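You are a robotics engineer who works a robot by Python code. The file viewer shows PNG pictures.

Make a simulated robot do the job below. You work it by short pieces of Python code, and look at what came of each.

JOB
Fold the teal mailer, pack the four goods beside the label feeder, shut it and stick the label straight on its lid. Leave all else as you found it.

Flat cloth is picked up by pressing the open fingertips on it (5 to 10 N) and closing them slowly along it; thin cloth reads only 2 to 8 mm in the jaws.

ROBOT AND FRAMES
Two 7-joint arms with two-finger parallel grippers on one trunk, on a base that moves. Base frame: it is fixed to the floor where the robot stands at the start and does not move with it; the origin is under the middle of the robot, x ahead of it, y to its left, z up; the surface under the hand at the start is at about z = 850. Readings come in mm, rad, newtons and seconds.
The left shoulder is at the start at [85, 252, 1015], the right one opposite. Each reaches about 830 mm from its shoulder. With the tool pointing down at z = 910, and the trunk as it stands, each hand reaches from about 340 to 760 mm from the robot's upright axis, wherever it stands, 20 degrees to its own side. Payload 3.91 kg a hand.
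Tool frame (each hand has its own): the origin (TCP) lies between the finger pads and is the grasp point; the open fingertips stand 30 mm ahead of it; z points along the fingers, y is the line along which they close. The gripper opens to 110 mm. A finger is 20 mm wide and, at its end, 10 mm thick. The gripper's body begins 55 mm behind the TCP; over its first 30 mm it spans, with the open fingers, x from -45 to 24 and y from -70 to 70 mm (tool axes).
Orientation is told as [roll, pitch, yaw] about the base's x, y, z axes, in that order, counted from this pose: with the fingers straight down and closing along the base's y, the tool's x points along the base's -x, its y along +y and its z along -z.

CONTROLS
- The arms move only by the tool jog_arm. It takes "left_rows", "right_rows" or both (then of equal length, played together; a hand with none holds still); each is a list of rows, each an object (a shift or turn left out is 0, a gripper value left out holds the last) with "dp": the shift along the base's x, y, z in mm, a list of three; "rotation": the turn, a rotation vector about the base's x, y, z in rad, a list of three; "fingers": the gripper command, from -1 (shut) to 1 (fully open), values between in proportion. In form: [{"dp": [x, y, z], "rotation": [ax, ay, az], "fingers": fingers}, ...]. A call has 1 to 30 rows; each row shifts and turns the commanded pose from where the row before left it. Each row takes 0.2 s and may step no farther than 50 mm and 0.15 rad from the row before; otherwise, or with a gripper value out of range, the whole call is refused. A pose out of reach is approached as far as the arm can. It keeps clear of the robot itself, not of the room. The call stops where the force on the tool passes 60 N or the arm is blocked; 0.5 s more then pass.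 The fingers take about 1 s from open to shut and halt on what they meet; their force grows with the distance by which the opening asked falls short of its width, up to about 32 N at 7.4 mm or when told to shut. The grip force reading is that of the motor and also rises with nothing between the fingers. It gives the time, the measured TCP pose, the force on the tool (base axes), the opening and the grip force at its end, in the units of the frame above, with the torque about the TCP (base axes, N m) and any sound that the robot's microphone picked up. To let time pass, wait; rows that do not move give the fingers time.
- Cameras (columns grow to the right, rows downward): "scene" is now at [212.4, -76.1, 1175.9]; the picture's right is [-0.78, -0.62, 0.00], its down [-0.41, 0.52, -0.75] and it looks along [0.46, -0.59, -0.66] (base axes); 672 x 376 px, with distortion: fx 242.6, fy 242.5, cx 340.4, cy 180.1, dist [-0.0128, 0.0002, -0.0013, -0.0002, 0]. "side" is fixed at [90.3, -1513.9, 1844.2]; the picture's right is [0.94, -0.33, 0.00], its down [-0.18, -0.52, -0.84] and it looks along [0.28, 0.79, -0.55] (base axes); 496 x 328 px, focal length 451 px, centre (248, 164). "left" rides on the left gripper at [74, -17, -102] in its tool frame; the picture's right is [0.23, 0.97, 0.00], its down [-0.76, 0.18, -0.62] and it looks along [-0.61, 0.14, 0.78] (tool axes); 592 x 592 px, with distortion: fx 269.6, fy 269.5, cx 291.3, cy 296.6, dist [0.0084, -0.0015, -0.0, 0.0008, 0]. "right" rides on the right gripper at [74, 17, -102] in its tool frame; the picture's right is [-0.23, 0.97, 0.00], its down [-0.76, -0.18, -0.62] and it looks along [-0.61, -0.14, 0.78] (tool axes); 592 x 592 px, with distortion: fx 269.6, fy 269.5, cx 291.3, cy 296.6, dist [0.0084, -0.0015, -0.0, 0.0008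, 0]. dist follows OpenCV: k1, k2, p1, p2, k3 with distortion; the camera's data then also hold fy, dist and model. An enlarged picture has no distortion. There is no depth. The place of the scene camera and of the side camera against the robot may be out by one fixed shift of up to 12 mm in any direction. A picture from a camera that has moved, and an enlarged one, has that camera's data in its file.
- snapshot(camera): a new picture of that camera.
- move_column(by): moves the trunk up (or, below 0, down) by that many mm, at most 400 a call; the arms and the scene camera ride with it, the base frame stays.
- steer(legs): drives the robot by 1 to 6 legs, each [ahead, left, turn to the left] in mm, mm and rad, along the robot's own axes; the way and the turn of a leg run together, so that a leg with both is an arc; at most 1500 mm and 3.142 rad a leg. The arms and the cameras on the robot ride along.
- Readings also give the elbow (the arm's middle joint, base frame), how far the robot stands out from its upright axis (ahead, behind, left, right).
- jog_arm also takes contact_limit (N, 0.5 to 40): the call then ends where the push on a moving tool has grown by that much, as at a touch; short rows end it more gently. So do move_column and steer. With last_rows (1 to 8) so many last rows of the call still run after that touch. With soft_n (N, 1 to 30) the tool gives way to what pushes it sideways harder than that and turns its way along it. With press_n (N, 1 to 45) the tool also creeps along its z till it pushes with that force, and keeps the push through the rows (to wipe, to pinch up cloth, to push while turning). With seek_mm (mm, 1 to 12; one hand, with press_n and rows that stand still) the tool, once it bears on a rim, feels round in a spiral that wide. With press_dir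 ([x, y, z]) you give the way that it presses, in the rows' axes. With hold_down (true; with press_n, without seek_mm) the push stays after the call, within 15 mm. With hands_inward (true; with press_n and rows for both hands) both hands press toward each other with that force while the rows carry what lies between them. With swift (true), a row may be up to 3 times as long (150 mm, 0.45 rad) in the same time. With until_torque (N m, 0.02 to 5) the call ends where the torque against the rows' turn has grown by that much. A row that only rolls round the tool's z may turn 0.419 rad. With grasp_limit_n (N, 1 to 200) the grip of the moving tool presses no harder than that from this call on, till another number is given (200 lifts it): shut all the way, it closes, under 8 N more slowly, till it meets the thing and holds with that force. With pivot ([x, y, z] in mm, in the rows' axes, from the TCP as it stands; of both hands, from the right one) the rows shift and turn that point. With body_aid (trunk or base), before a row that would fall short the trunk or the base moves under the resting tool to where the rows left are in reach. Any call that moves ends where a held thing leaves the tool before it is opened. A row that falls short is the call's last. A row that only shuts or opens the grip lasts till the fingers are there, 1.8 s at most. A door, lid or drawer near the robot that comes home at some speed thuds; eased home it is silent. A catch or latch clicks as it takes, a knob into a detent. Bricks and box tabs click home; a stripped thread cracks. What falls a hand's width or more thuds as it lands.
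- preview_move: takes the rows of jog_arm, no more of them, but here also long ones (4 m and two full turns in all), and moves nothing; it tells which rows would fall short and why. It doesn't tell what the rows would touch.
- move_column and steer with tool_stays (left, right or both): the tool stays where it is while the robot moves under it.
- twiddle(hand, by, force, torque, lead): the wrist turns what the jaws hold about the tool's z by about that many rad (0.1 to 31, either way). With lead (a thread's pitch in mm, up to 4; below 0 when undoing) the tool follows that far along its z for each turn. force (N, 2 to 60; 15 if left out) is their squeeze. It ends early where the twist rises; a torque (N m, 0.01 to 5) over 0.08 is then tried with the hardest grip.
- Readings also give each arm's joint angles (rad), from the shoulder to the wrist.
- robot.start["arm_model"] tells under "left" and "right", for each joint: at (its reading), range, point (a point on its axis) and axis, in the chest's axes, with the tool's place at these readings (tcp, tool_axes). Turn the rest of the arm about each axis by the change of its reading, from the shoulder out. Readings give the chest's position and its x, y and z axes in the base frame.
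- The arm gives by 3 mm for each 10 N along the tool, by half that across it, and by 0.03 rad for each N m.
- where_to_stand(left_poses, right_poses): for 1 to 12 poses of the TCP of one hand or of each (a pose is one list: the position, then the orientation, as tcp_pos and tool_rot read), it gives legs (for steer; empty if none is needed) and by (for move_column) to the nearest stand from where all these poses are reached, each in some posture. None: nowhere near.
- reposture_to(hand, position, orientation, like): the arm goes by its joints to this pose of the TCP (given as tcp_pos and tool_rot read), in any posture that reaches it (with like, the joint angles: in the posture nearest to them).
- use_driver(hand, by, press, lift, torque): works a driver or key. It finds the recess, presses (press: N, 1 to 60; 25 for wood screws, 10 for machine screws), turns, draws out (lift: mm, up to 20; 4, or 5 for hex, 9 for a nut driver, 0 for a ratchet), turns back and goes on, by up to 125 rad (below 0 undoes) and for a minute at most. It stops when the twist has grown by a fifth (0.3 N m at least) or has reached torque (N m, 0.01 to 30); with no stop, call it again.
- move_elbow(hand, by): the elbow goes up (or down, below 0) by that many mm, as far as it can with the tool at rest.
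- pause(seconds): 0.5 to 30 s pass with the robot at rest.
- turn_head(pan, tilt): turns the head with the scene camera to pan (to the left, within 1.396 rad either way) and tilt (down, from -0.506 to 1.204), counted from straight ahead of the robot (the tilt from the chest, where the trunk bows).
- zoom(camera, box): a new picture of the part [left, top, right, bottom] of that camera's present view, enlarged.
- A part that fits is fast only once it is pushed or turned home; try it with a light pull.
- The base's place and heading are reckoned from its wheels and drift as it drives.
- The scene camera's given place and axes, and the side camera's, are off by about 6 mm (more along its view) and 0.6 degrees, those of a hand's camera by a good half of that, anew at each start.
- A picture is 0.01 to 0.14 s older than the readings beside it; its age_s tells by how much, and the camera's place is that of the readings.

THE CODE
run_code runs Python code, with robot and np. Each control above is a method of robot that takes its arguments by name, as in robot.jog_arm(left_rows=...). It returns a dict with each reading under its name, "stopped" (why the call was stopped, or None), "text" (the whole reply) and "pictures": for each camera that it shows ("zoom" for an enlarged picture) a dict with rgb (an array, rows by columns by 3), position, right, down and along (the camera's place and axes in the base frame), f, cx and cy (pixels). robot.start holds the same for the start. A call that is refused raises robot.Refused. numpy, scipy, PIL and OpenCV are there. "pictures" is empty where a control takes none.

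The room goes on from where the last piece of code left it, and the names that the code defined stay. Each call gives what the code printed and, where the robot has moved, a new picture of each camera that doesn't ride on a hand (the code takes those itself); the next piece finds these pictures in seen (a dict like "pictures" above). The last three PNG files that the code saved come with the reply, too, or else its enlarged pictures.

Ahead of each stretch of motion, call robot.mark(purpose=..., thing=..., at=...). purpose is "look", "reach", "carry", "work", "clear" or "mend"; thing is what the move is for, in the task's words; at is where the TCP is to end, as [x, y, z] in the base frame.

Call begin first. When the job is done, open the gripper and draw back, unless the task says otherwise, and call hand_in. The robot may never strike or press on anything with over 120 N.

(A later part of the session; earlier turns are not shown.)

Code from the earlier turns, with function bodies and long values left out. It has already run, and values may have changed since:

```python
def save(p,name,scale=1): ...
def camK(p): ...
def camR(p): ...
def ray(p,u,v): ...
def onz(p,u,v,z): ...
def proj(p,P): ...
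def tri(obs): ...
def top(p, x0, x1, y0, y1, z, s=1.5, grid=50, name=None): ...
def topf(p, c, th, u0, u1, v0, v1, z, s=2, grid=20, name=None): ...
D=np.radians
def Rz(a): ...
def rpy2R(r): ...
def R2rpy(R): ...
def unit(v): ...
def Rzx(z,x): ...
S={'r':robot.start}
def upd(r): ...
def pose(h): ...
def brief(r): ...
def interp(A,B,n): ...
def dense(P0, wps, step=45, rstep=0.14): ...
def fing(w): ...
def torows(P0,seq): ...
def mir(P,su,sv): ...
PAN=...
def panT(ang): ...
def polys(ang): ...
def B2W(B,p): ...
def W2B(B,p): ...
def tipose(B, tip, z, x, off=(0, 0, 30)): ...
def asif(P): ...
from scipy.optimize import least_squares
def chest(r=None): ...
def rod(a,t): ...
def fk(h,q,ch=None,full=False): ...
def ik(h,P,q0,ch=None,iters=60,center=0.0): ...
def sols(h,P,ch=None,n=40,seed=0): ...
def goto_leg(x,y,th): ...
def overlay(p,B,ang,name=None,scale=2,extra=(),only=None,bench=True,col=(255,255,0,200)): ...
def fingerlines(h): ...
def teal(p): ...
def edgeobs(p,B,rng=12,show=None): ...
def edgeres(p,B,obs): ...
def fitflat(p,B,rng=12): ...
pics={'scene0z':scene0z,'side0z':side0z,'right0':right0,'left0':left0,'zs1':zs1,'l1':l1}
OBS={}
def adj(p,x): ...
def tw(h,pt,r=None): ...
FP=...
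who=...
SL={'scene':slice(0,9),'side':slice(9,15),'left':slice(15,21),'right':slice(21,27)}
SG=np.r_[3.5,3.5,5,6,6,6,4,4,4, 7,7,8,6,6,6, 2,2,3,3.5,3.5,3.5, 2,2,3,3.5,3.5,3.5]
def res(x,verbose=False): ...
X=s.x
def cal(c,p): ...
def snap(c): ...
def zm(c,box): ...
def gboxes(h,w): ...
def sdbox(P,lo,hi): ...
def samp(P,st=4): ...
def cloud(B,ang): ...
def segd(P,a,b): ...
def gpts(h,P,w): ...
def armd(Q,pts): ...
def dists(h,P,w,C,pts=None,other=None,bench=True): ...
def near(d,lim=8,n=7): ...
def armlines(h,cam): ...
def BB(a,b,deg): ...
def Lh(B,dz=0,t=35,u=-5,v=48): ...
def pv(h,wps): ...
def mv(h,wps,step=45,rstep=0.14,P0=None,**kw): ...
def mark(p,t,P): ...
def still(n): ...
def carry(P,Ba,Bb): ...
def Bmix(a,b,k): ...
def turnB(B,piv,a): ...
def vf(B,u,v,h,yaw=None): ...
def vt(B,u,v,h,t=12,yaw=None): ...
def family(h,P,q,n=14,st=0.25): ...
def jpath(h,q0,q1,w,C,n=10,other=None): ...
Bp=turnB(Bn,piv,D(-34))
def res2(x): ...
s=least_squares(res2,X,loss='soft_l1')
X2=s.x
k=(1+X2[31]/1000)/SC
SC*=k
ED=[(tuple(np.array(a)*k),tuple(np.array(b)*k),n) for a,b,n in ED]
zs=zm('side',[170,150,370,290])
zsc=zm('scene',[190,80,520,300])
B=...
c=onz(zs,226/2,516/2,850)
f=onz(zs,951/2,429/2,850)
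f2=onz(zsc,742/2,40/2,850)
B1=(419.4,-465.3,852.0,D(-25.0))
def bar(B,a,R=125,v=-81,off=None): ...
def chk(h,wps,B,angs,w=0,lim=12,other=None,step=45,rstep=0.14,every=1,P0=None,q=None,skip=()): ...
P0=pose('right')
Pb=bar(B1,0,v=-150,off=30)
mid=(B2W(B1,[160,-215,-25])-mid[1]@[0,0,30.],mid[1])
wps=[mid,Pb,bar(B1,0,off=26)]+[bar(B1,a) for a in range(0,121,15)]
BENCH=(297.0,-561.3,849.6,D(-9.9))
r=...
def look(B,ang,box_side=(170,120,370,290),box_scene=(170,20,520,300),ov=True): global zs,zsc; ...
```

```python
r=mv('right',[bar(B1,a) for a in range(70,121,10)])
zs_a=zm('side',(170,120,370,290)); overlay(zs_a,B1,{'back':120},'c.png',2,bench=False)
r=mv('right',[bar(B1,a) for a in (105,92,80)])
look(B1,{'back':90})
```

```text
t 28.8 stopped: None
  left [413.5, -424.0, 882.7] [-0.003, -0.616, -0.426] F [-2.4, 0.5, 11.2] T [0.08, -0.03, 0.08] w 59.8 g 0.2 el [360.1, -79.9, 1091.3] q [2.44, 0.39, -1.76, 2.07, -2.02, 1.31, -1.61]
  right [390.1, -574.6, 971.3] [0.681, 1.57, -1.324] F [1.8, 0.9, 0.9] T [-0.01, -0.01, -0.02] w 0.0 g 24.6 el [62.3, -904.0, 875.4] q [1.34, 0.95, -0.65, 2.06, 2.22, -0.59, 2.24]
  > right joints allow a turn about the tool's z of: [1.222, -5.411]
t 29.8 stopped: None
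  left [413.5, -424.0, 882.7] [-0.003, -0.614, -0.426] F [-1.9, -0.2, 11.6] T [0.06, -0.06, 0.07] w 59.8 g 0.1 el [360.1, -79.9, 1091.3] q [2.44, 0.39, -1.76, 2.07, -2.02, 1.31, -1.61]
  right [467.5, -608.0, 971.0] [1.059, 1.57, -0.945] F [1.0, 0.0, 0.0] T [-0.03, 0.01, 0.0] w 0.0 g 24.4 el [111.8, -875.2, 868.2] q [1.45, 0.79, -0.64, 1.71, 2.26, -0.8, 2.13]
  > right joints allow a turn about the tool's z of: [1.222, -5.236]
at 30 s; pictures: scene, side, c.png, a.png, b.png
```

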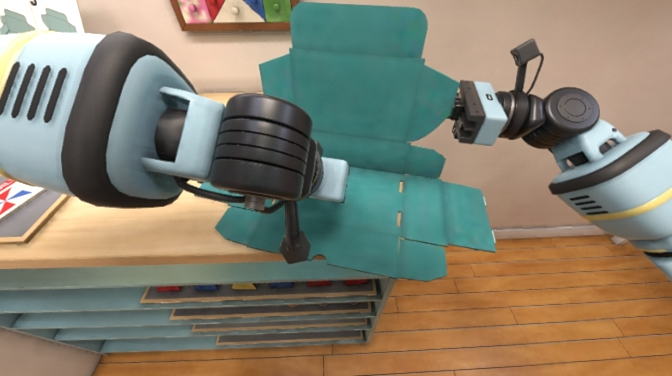

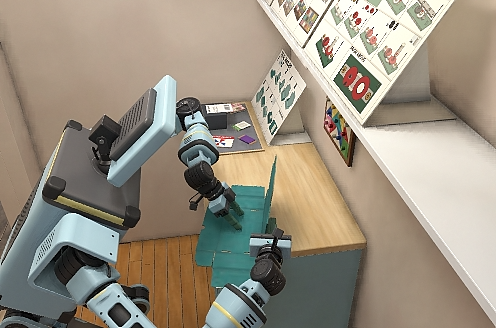

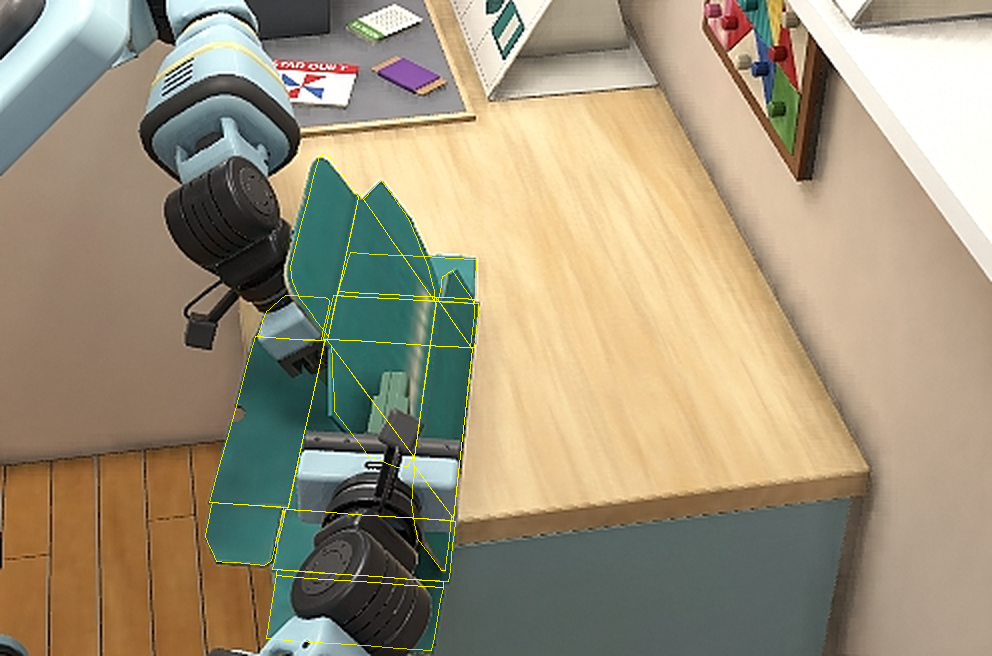

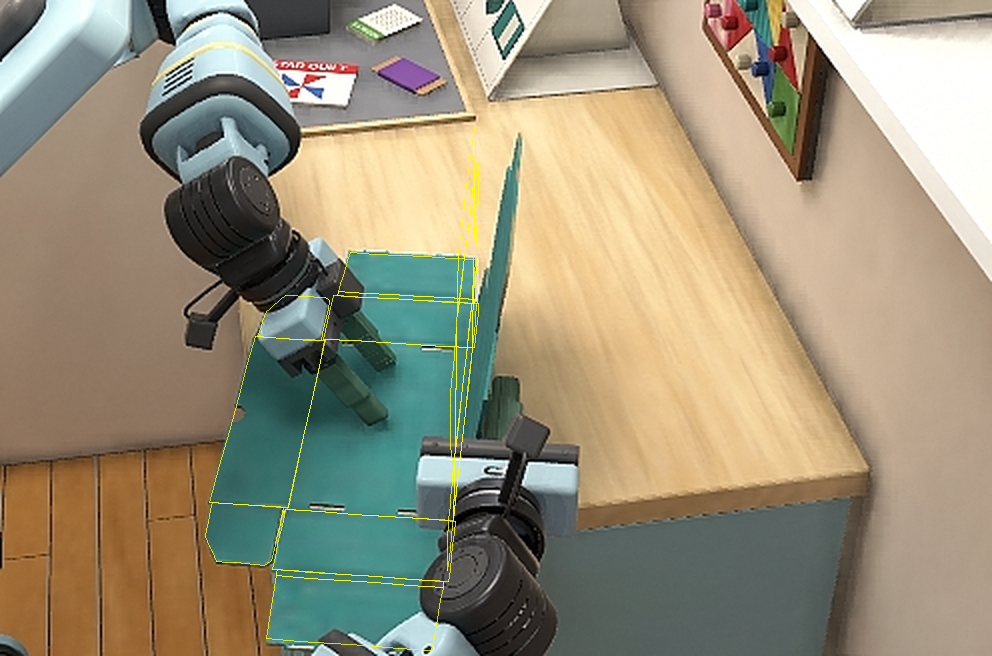

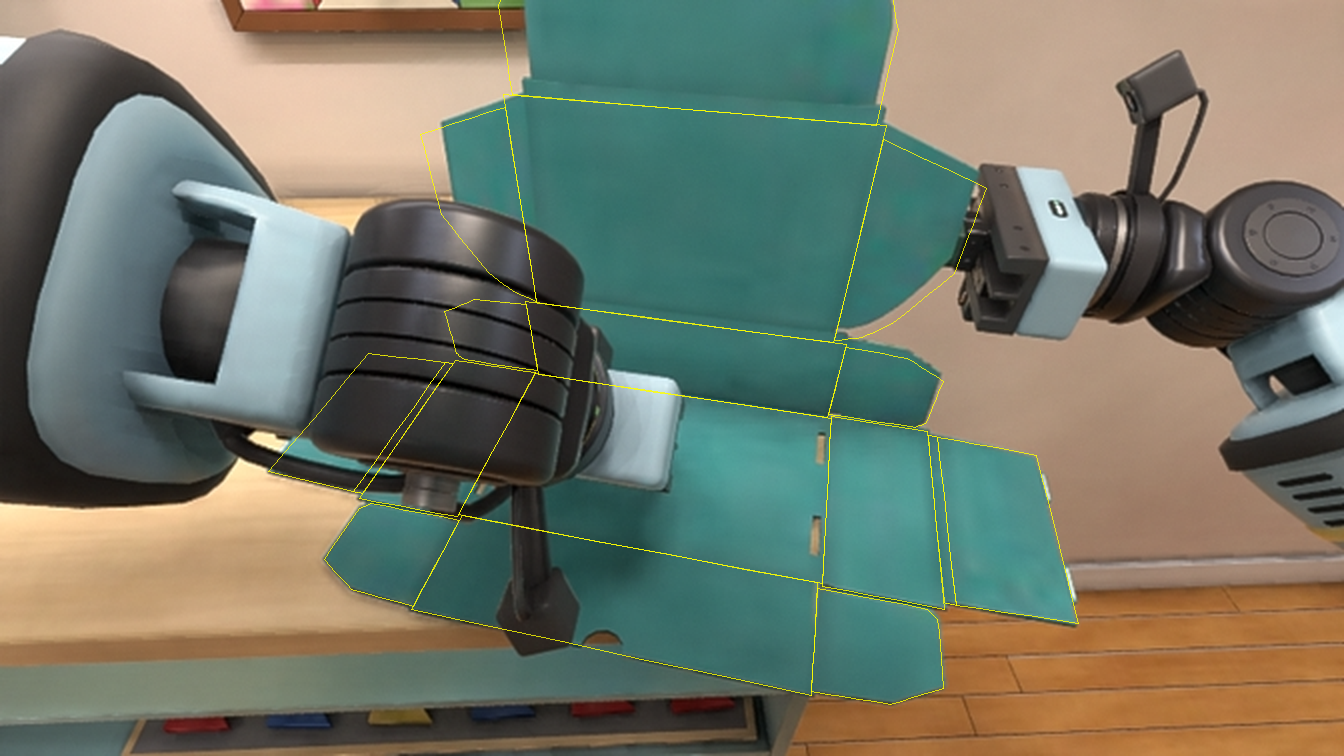

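```python
z=zm('side',[245,175,295,245]); overlay(z,B1,{'back':81},'a.png',2.5,bench=False,only=['back','lid','tuck','wingR'],extra=fingerlines('right'))
save(snap('right'),'b.png',1.6)
```

```text
at 30 s; pictures: a.png, b.png
```

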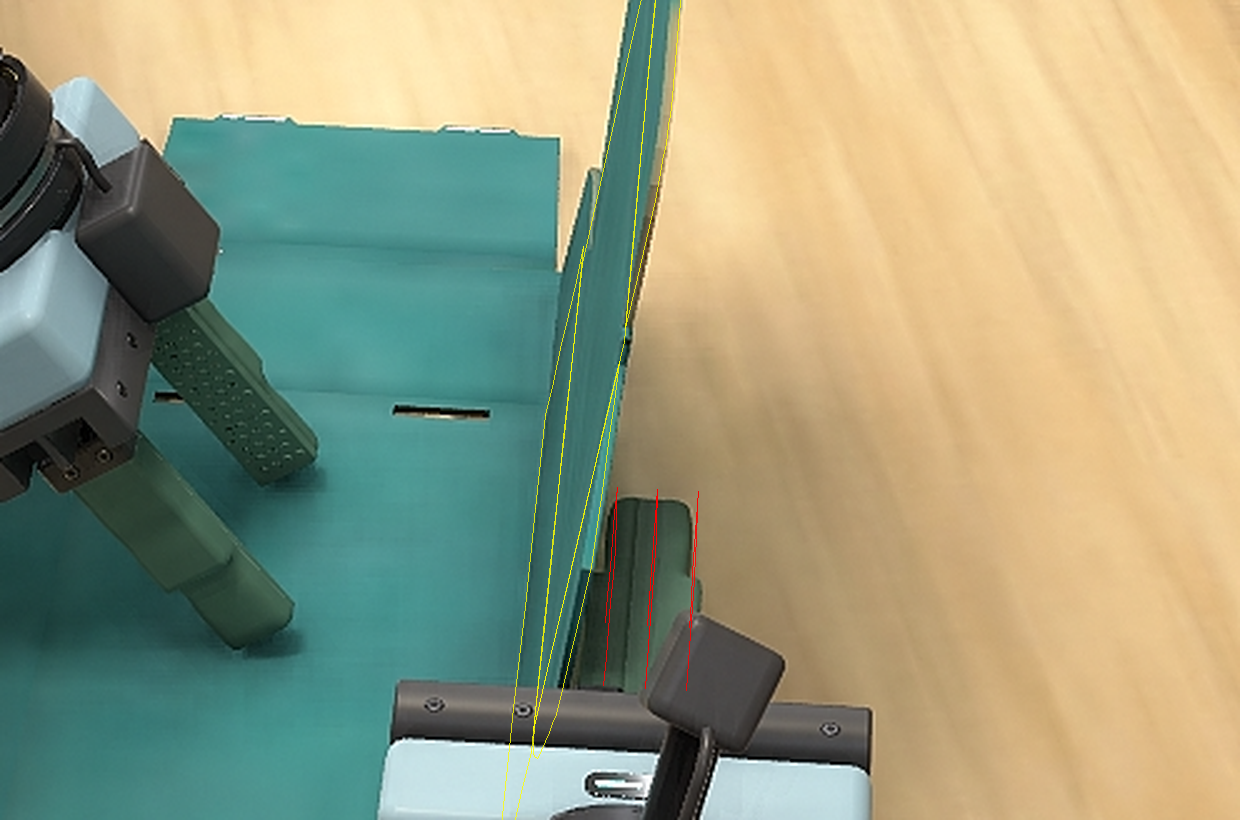

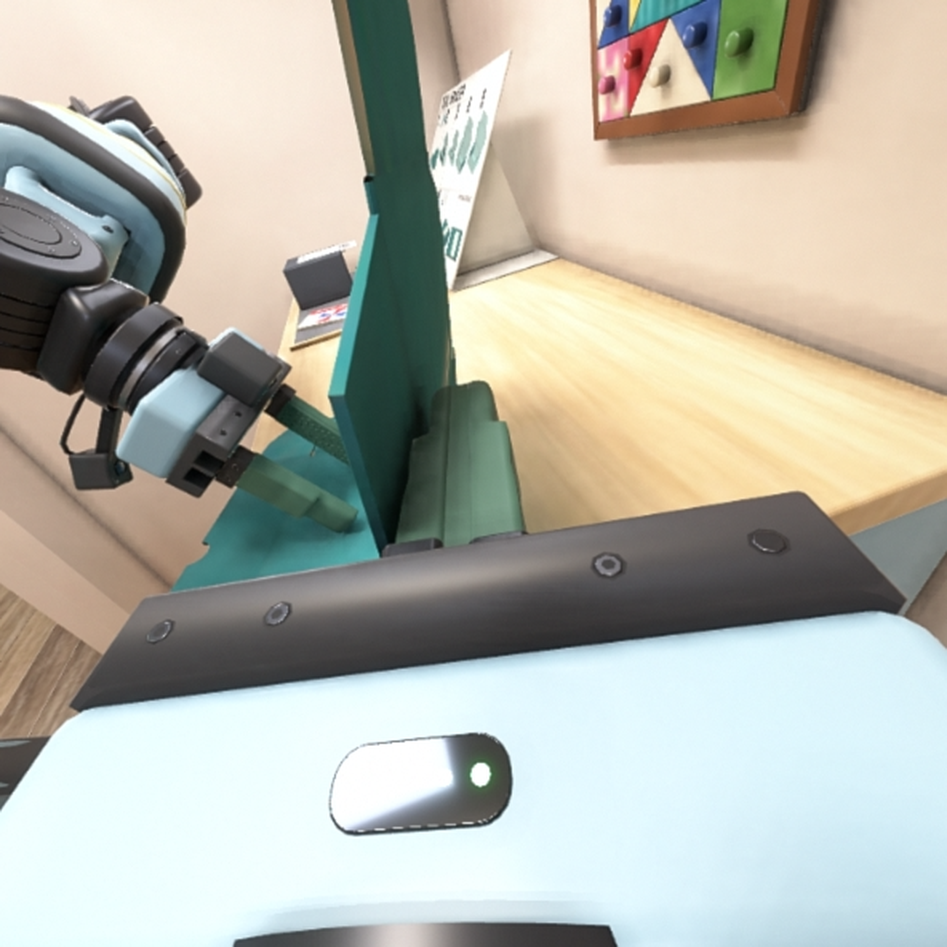

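```python
r=mv('right',[bar(B1,a) for a in (72,64,56)])
look(B1,{'back':70})
```

```text
t 30.8 stopped: None
  left [413.5, -424.0, 882.7] [-0.002, -0.614, -0.428] F [-1.8, 0.7, 11.2] T [0.09, -0.09, 0.02] w 59.8 g 0.1 el [360.1, -79.9, 1091.3] q [2.44, 0.39, -1.76, 2.07, -2.02, 1.31, -1.61]
  right [508.3, -630.5, 946.0] [1.472, 1.569, -0.534] F [1.2, -0.2, -0.5] T [-0.01, -0.01, -0.02] w 0.0 g 25.3 el [136.6, -853.7, 859.4] q [1.48, 0.69, -0.62, 1.47, 2.28, -0.93, 1.99]
  > right joints allow a turn about the tool's z of: [1.222, -5.061]
at 31 s; pictures: scene, side, a.png, b.png
```

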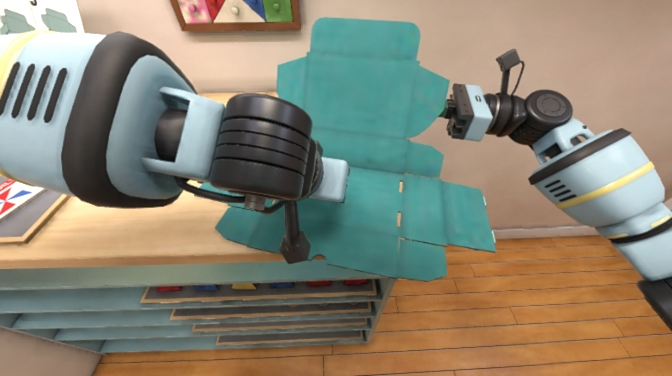

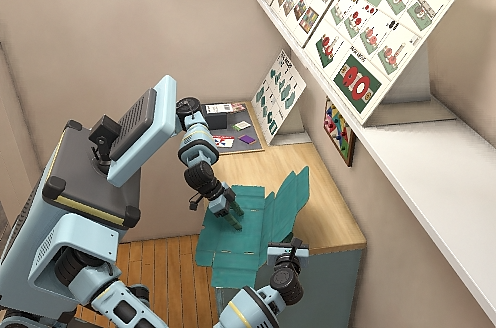

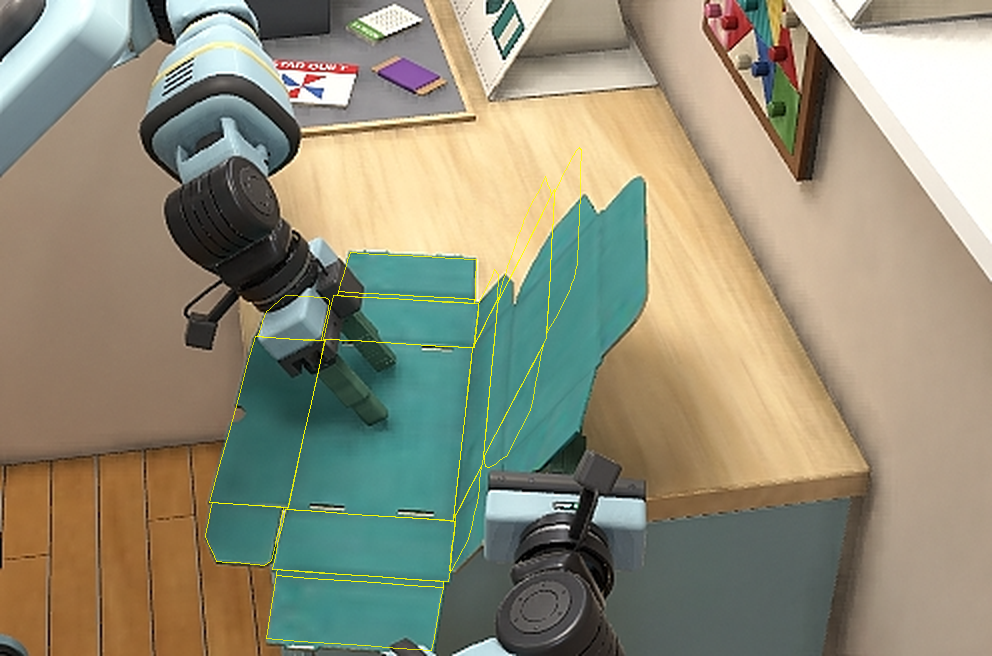

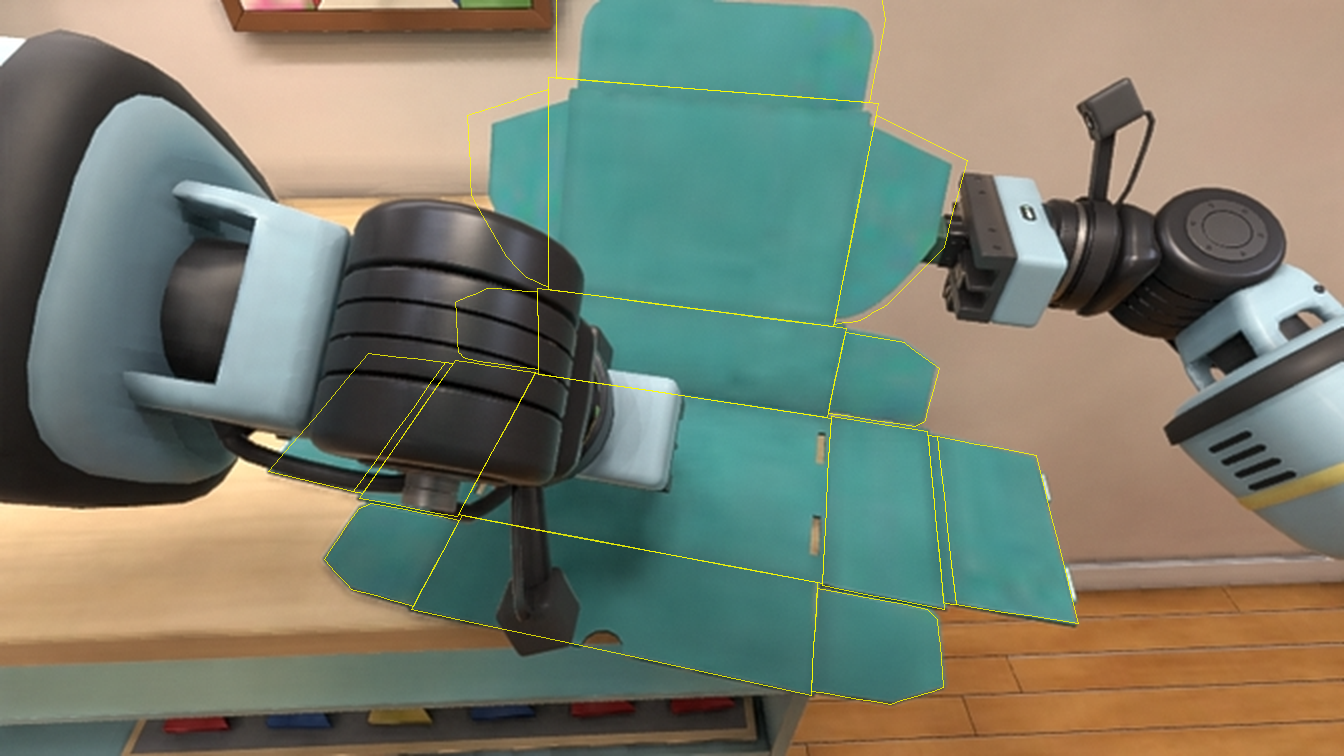

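```python
def flat2w(B,ang,n,uv): return B2W(B,(panT(ang)[n]@np.array([uv[0],uv[1],0,1.]))[:3])
def fitang(B,ang,free,obs,fitB=False):
    # obs: (pic,scale,panel,(u,v),(px,py))
    def f(x):
        a=dict(ang); a.update(dict(zip(free,x))); Bx=B if not fitB else (x[-3],x[-2],B[2],x[-1]/100)
        return np.concatenate([(proj(p,flat2w(Bx,a,n,uv))[0]+0.5)*s-np.array(px) for p,s,n,uv,px in obs])
    x0=[ang.get(n,0) for n in free]+([B[0],B[1],B[3]*100] if fitB else []); s=least_squares(f,x0,loss='soft_l1',f_scale=3)
    a=dict(ang); a.update({k:round(float(v),1) for k,v in zip(free,s.x)}); print(a,'res',np.abs(s.fun).max().round(1))
    return (a,(s.x[-3],s.x[-2],B[2],s.x[-1]/100)) if fitB else a
a=fitang(B1,{'back':60},['back','lid','tuck'],[(zs,2,'back',(128.2,103.6),(514,304)),(zs,2,'back',(128.2,-103.6),(499,472)),(zs,2,'lid',(256,95.8),(598,212)),(zs,2,'lid',(256,-95.8),(602,360)),(zs,2,'tuck',(313.1,73.6),(646,183)),(zs,2,'tuck',(313.1,-73.6),(648,297))])
overlay(zs,B1,a,'a.png',2.4,bench=False)
r=brief(robot.pause(seconds=3))
```

```text
{'back': 56.8, 'lid': 0.6, 'tuck': -3.8} res 3.7
t 33.8 stopped: None
  left [413.5, -424.0, 882.7] [-0.002, -0.616, -0.428] F [-1.6, 0.6, 12.0] T [0.08, -0.1, 0.03] w 59.8 g 0.1 el [360.1, -79.9, 1091.3] q [2.44, 0.39, -1.76, 2.07, -2.02, 1.31, -1.61]
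  right [507.9, -630.3, 946.0] [0.61, 1.57, -1.398] F [0.1, 0.0, -0.9] T [-0.01, 0.0, -0.05] w 0.0 g 25.4 el [134.8, -848.5, 858.6] q [1.48, 0.69, -0.62, 1.47, 2.28, -0.93, 2.0]
at 34 s; pictures: scene, side, a.png
```

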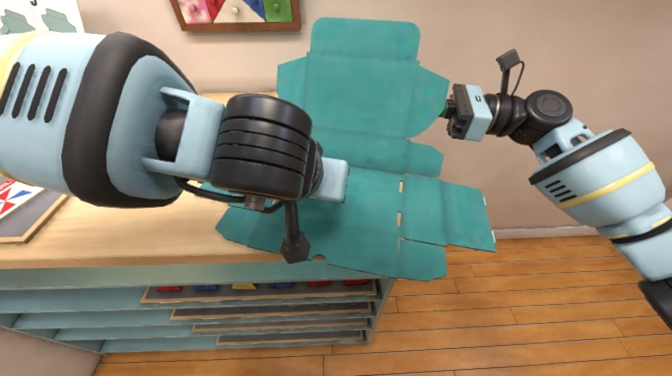

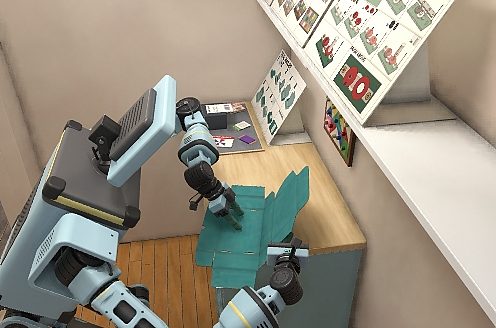

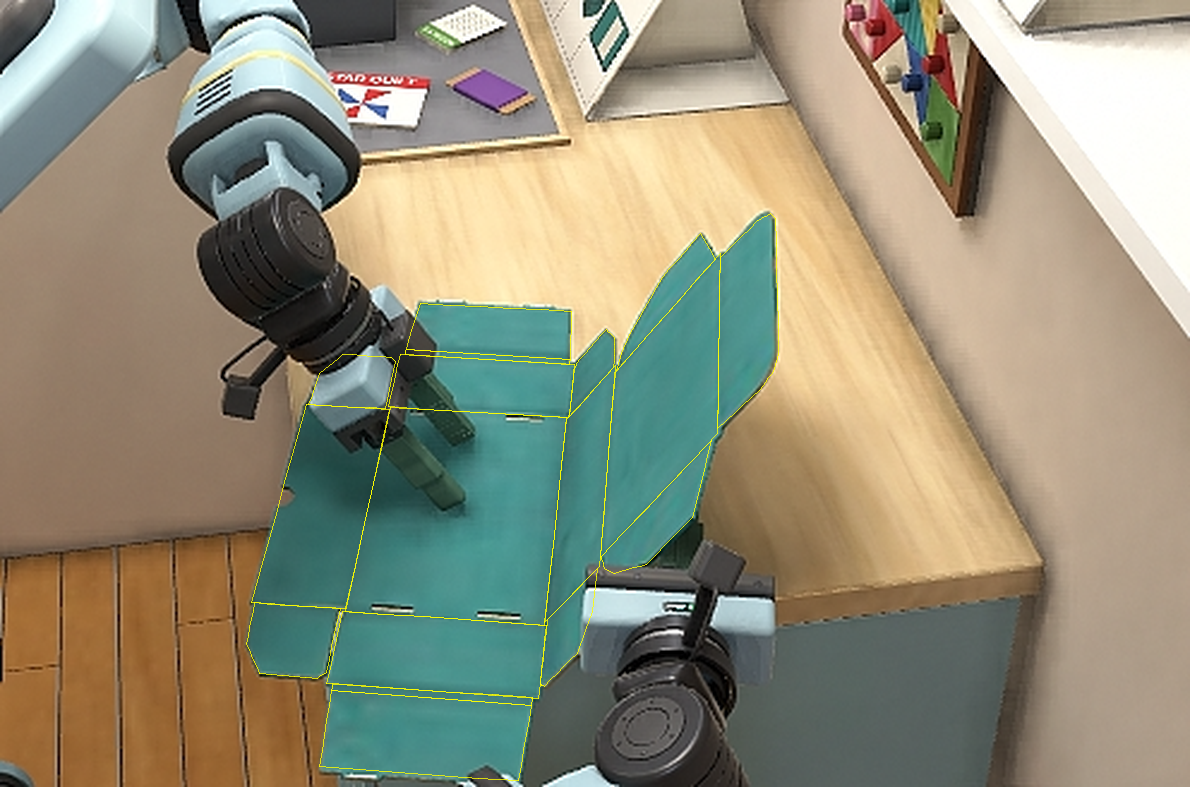

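```python
r=mv('right',[bar(B1,a) for a in (48,40,32,25)])
look(B1,{'back':26})
```

```text
t 35.1 stopped: None
  left [413.5, -424.0, 882.7] [-0.002, -0.616, -0.428] F [-1.4, 0.4, 10.8] T [0.03, -0.08, 0.01] w 59.8 g 0.0 el [360.1, -79.9, 1091.3] q [2.44, 0.39, -1.76, 2.07, -2.03, 1.31, -1.6]
  right [540.8, -644.3, 889.7] [1.599, 1.568, -0.407] F [0.6, 0.6, -1.0] T [0.02, 0.01, 0.02] w 0.0 g 24.9 el [156.7, -827.9, 851.8] q [1.48, 0.59, -0.63, 1.22, 2.31, -1.04, 1.8]
  > right joints allow a turn about the tool's z of: [1.396, -4.887]
at 35 s; pictures: scene, side, a.png, b.png
```

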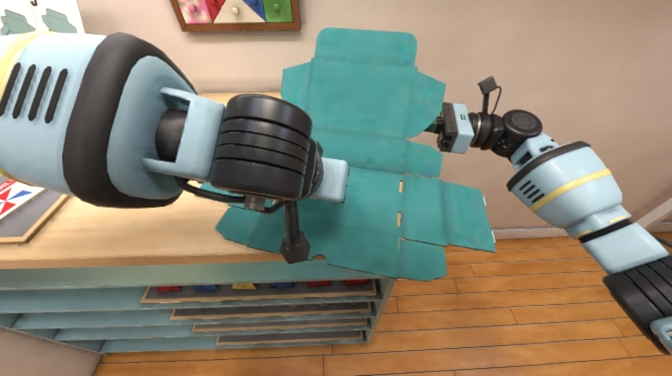

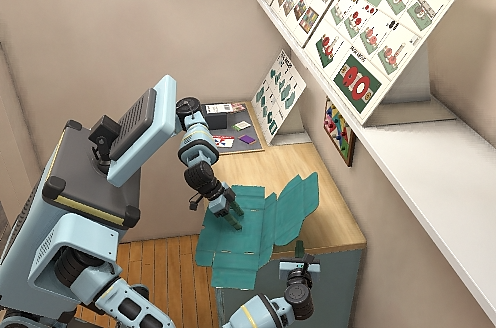

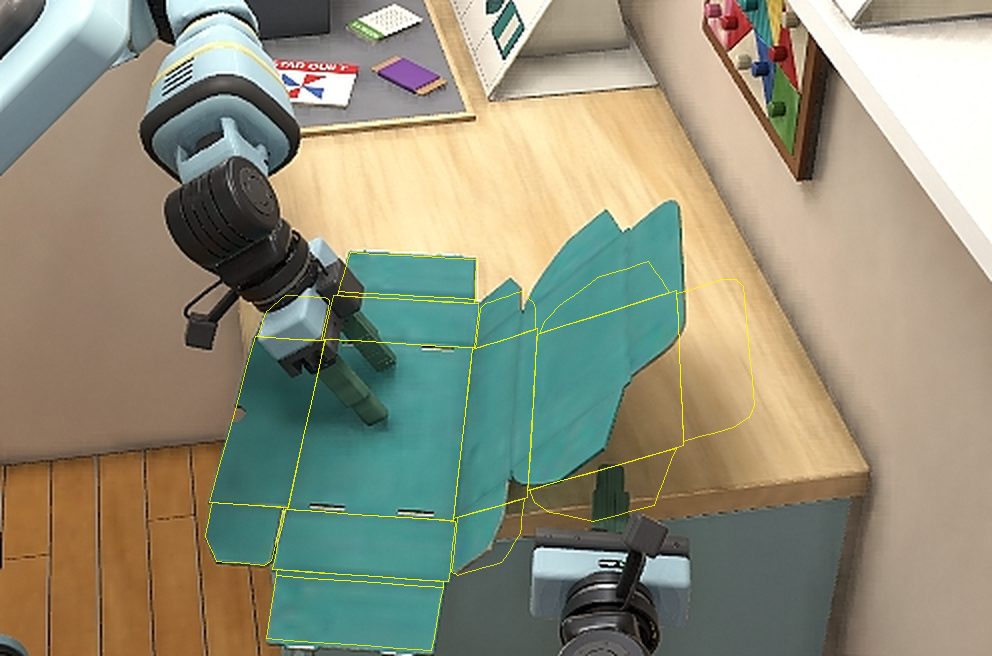

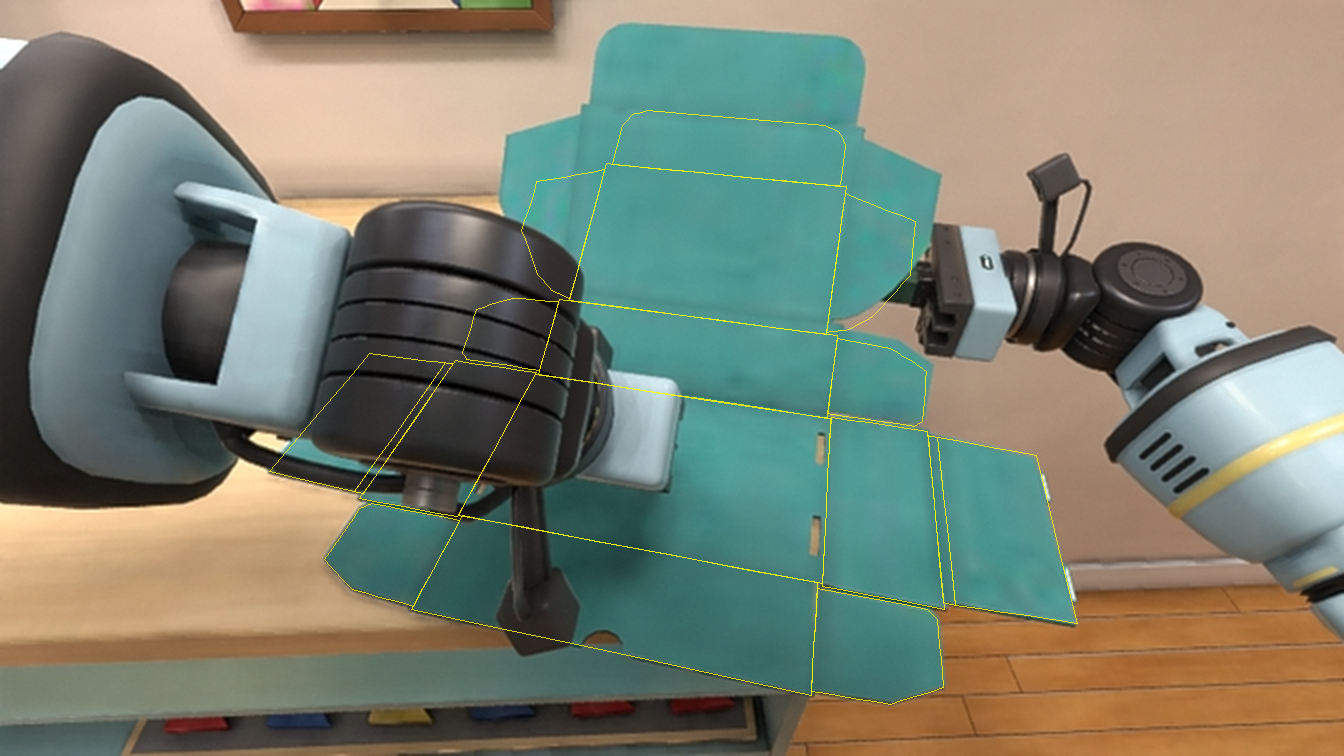

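```python
ANG=fitang(B1,{'back':47},['back','lid','tuck'],[(zs,2,'back',(128.2,103.6),(524,311)),(zs,2,'back',(128.2,-103.6),(513,480)),(zs,2,'lid',(256,95.8),(627,231)),(zs,2,'lid',(256,-95.8),(631,381)),(zs,2,'tuck',(313.1,73.6),(680,208)),(zs,2,'tuck',(313.1,-73.6),(686,322))])
LH2=Lh(B1,0,35,5,218)
lw=[Lh(B1,16,35,-11,55)+(16,),Lh(B1,16,35,3,200),Lh(B1,3,35,5,218)]
print(pv('left',lw)); _=chk('left',lw,B1,ANG,w=60,lim=10)
wps=[bar(B1,a) for a in list(range(40,151,10))+[156]]
print(pv('right',wps)); _=chk('right',wps[-5:],B1,[{'back':a} for a in (120,130,140,150,156)],other=('left',LH2,16),P0=wps[-6],lim=20,skip=('tip','fin'))
for a in(120,135,150,160): print(a,near({k:v for k,v in dists('left',LH2,16,cloud(B1,{'back':a})).items() if 'inL' not in k and 'bench' not in k},25))
```

```text
{'back': 45.5, 'lid': 4.1, 'tuck': -2.7} res 1.9
every row is in reach
1 [-3. 55. 22.] q [2.5, 0.4, -1.7, 2.1, -2.0, 1.3, -1.7]  
2 [ 1. 91. 22.] q [2.5, 0.6, -1.8, 2.1, -2.0, 1.3, -1.8]  
3 [  4. 128.  22.] q [2.5, 0.7, -1.8, 2.1, -2.0, 1.2, -1.8]  
4 [  8. 164.  22.] q [2.5, 0.7, -1.8, 2.1, -2.0, 1.2, -1.9]  
5 [ 11. 200.  22.] q [2.5, 0.8, -1.8, 2.1, -1.9, 1.1, -2.1]  
6 [ 13. 218.   9.] q [2.5, 0.9, -1.8, 2.0, -2.0, 1.1, -2.1]  tip+/inL:3 tip-/inL:3 tip+/bench:5 tip-/bench:5
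every row is in reach
1 [ 19. -81. 118.] q [1.3, 1.0, -0.6, 2.1, 2.2, -0.6, 2.2]  body/wingR:17
2 [ -1. -81. 108.] q [1.3, 1.0, -0.6, 2.1, 2.2, -0.5, 2.2]  body/wingR:17
3 [-19. -81.  95.] q [1.2, 1.0, -0.6, 2.2, 2.2, -0.5, 2.2]  body/wingR:17
4 [-34. -81.  78.] q [1.1, 1.0, -0.6, 2.2, 2.2, -0.5, 2.2]  body/wingR:17
5 [-42. -81.  66.] q [1.1, 1.0, -0.6, 2.2, 2.2, -0.4, 2.2]  body/wingR:17
120 tip-/stripL:25
135 body/wingL:9 tip-/stripL:25
150 body/wingL:9 tip-/stripL:25
160 body/wingL:19 tip-/stripL:25
at 35 s; pictures: scene, side
```

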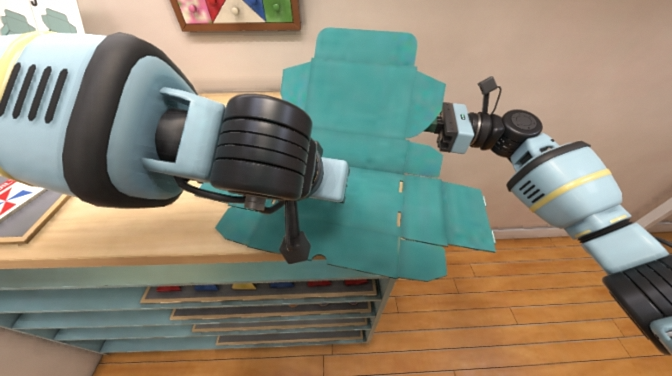

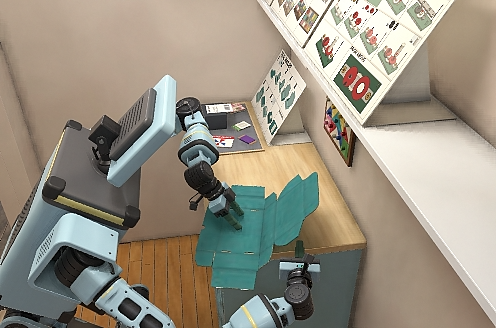

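```python
mark('reach','teal mailer left side panel',LH2)
r=mv('left',[w+(16,) if len(w)==2 else w for w in lw[:2]]+[lw[2]+(16,12)])
r=brief(robot.jog_arm(left_rows=still(3),press_n=15,press_dir=[0,0,-1],hold_down=True))
mark('work','teal mailer back wall',bar(B1,152))
r=mv('right',[bar(B1,a) for a in list(range(40,141,12))+[145,152]])
zs_a=zm('side',(170,120,370,290)); overlay(zs_a,B1,{'back':152},'c.png',2,bench=False)
r=mv('right',[bar(B1,a) for a in (135,120,105,90,75,62)])
look(B1,{'back':80})
```

```text
t 36.8 stopped: None
  left [508.3, -266.6, 883.3] [-0.002, -0.615, -0.446] F [-1.5, -1.9, 6.8] T [-0.1, -0.03, -0.02] w 15.4 g 0.0 el [304.2, 70.6, 1069.7] q [2.42, 0.87, -1.8, 2.04, -1.97, 1.09, -2.11]
  right [540.7, -644.8, 889.7] [0.77, 1.568, -1.24] F [0.5, 0.2, 1.0] T [-0.01, 0.0, 0.03] w 0.0 g 24.9 el [156.0, -825.4, 851.4] q [1.48, 0.59, -0.63, 1.21, 2.31, -1.04, 1.79]
  > left joints allow a turn about the tool's z of: [1.047, -5.76]
t 37.5 stopped: None
  left [508.1, -266.5, 882.9] [-0.003, -0.621, -0.445] F [-2.7, -1.2, 14.5] T [-0.1, -0.07, 0.03] w 15.4 g 0.1 el [304.4, 70.3, 1065.9] q [2.42, 0.87, -1.8, 2.05, -1.98, 1.09, -2.1]
  right [540.1, -646.2, 890.0] [0.781, 1.568, -1.227] F [-0.1, 1.1, -0.6] T [0.0, 0.01, 0.0] w 0.0 g 25.2 el [156.0, -825.4, 851.4] q [1.48, 0.59, -0.63, 1.21, 2.31, -1.04, 1.79]
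  > left joints allow a turn about the tool's z of: [1.047, -5.934]
t 40.2 stopped: None
  left [508.7, -266.6, 882.9] [0.002, -0.619, -0.444] F [-1.5, 0.6, 14.9] T [-0.07, -0.09, -0.07] w 15.5 g 0.0 el [307.1, 67.2, 1068.8] q [2.42, 0.87, -1.8, 2.05, -1.98, 1.1, -2.1]
  right [339.1, -548.3, 928.4] [2.347, 1.567, 0.336] F [4.4, -0.6, 2.9] T [0.01, -0.04, -0.05] w 0.0 g 24.9 el [21.5, -910.0, 861.4] q [1.13, 1.01, -0.65, 2.24, 2.15, -0.44, 2.19]
  > right joints allow a turn about the tool's z of: [1.396, -5.411]
t 42.9 stopped: None
  left [508.7, -266.6, 882.9] [0.002, -0.619, -0.443] F [-2.0, 0.9, 15.7] T [-0.08, -0.06, -0.06] w 15.5 g 0.1 el [305.4, 65.9, 1065.7] q [2.42, 0.87, -1.8, 2.05, -1.98, 1.1, -2.1]
  right [503.7, -625.5, 950.5] [-1.598, 1.567, 2.684] F [-0.2, -0.1, 0.0] T [0.01, 0.02, 0.0] w 0.0 g 24.6 el [134.6, -855.8, 862.8] q [1.48, 0.7, -0.63, 1.5, 2.28, -0.92, 2.02]
  > right joints allow a turn about the tool's z of: [1.222, -5.236]
at 43 s; pictures: scene, side, c.png, a.png, b.png
```

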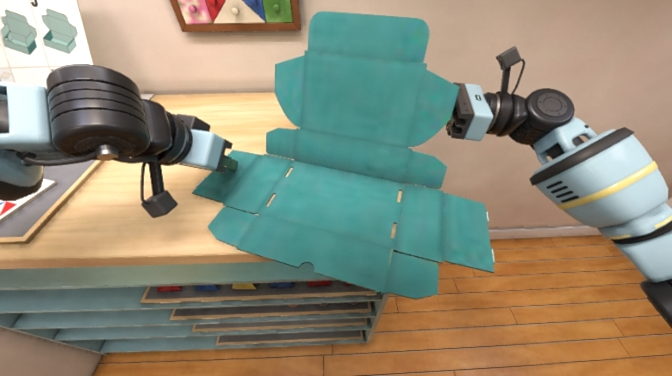

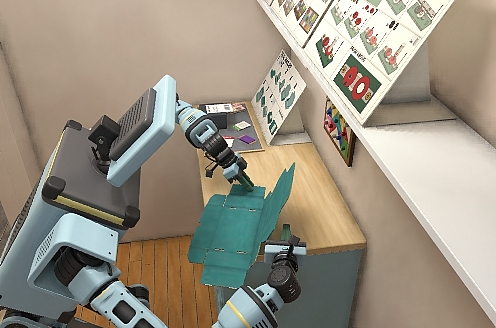

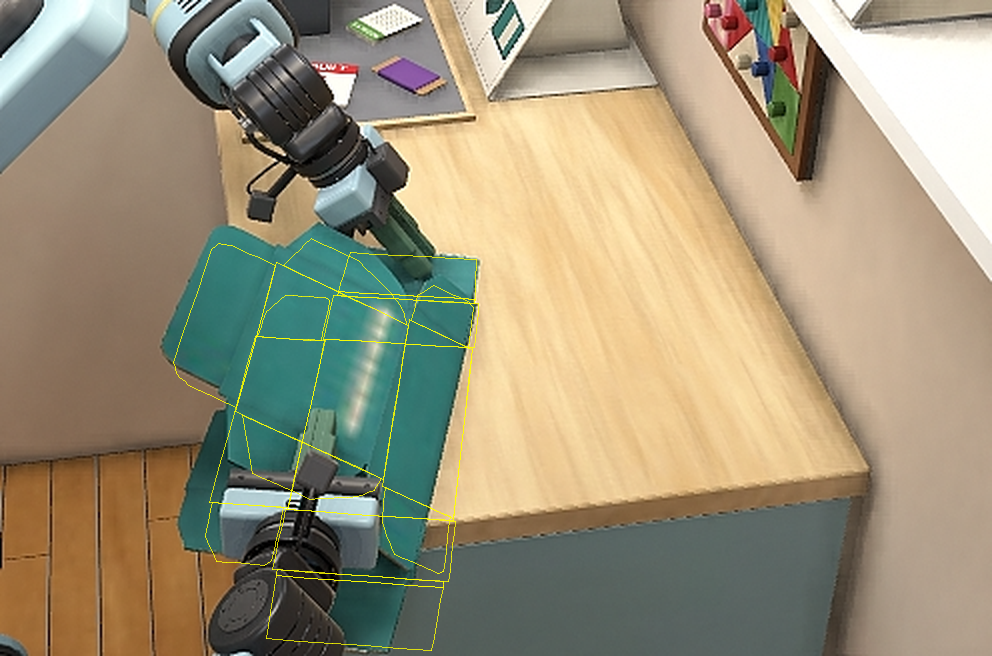

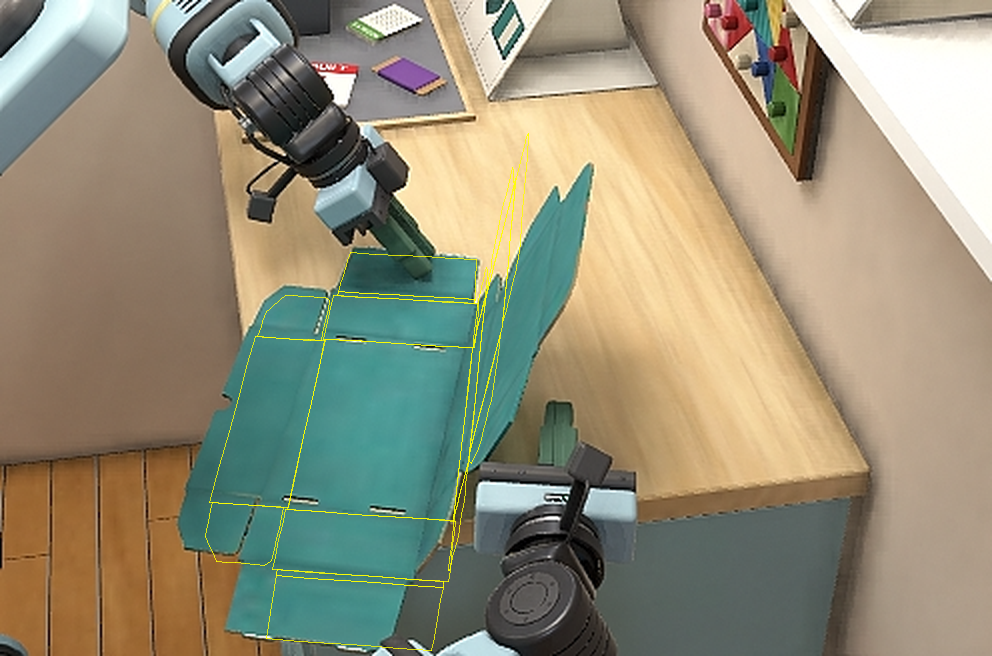

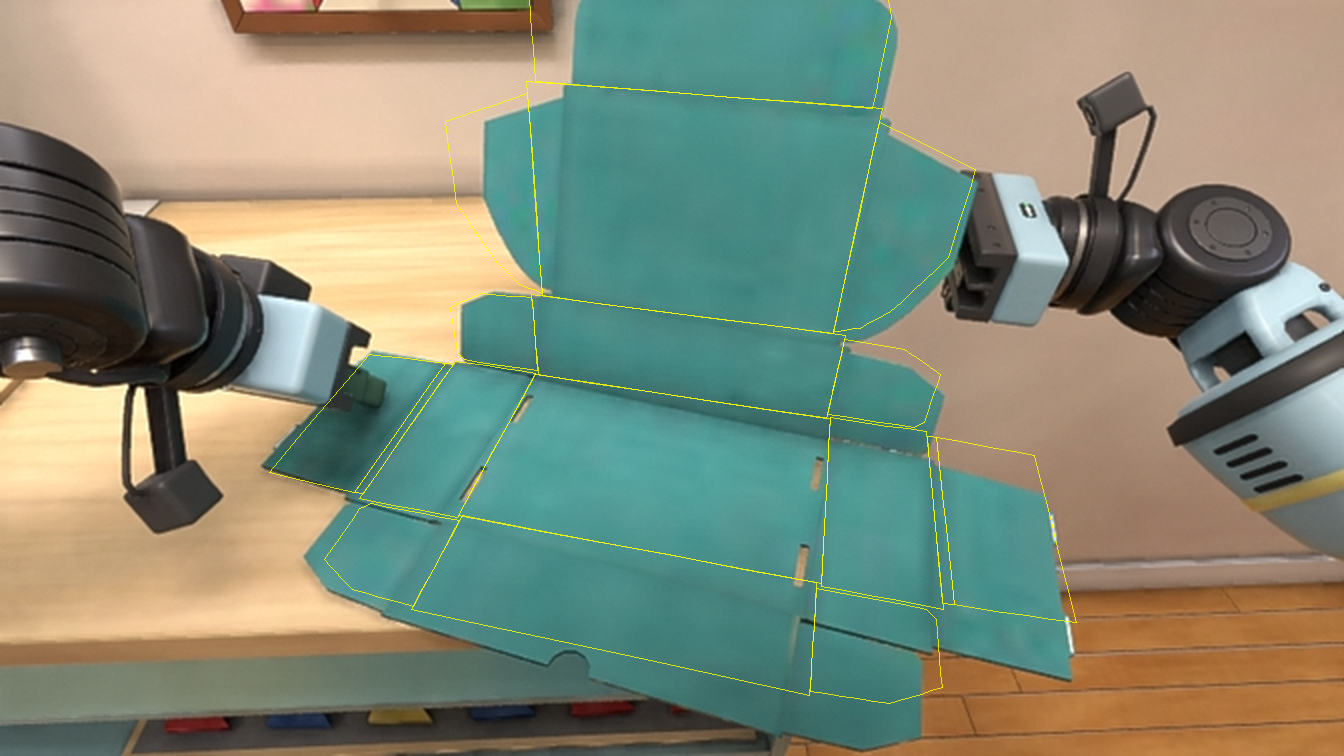

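```python
ED_ALL=list(ED)
EDf=[e for e in ED_ALL if max(e[0][0],e[1][0])<70]
ED=EDf
for nm,p in(('side',zs),('scene',zsc)):
    B,obs,e=fitflat(p,(410,-461,851.5,D(-29)),8); print(nm,np.round(B[:3],1),np.degrees(B[3]).round(2),len(obs),e)
B2=(B[0],B[1],852,B[3])
ANG=fitang(B2,{'back':70},['back','lid','tuck'],[(zsc,2,'back',(128.2,103.6),(543,293)),(zsc,2,'back',(128.2,-103.6),(846,346)),(zsc,2,'lid',(256,95.8),(564,86)),(zsc,2,'lid',(256,-95.8),(890,120)),(zs,2,'lid',(256,95.8),(566,199)),(zs,2,'lid',(256,-95.8),(541,341)),(zs,2,'tuck',(313.1,73.6),(593,170)),(zs,2,'tuck',(313.1,-73.6),(579,282))])
a=fitang(B2,{'back':145},['back','lid','tuck'],[(zs_a,2,'lid',(256,95.8),(275,248)),(zs_a,2,'lid',(256,-95.8),(220,391)),(zs_a,2,'wingL',(231.3,149),(321,223)),(zs_a,2,'tuck',(313.1,73.6),(207,238)),(zs_a,2,'tuck',(313.1,-73.6),(161,346)),(zs_a,2,'eBL',(110.3,165.5),(436,275))])
overlay(zs,B2,ANG,'a.png',2,bench=False); overlay(zsc,B2,ANG,'b.png',2,bench=False); overlay(zs_a,B2,a,'c.png',2,bench=False)
```

```text
side [ 409.9 -450.3  847.9] -29.02 50 0.20274740943071684
scene [ 408.7 -456.5  851.3] -29.38 62 0.26554714356691594
{'back': 64.0, 'lid': 1.8, 'tuck': -2.4} res 9.6
{'back': 139.1, 'lid': 14.1, 'tuck': 7.3} res 4.0
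at 43 s; pictures: a.png, b.png, c.png
```

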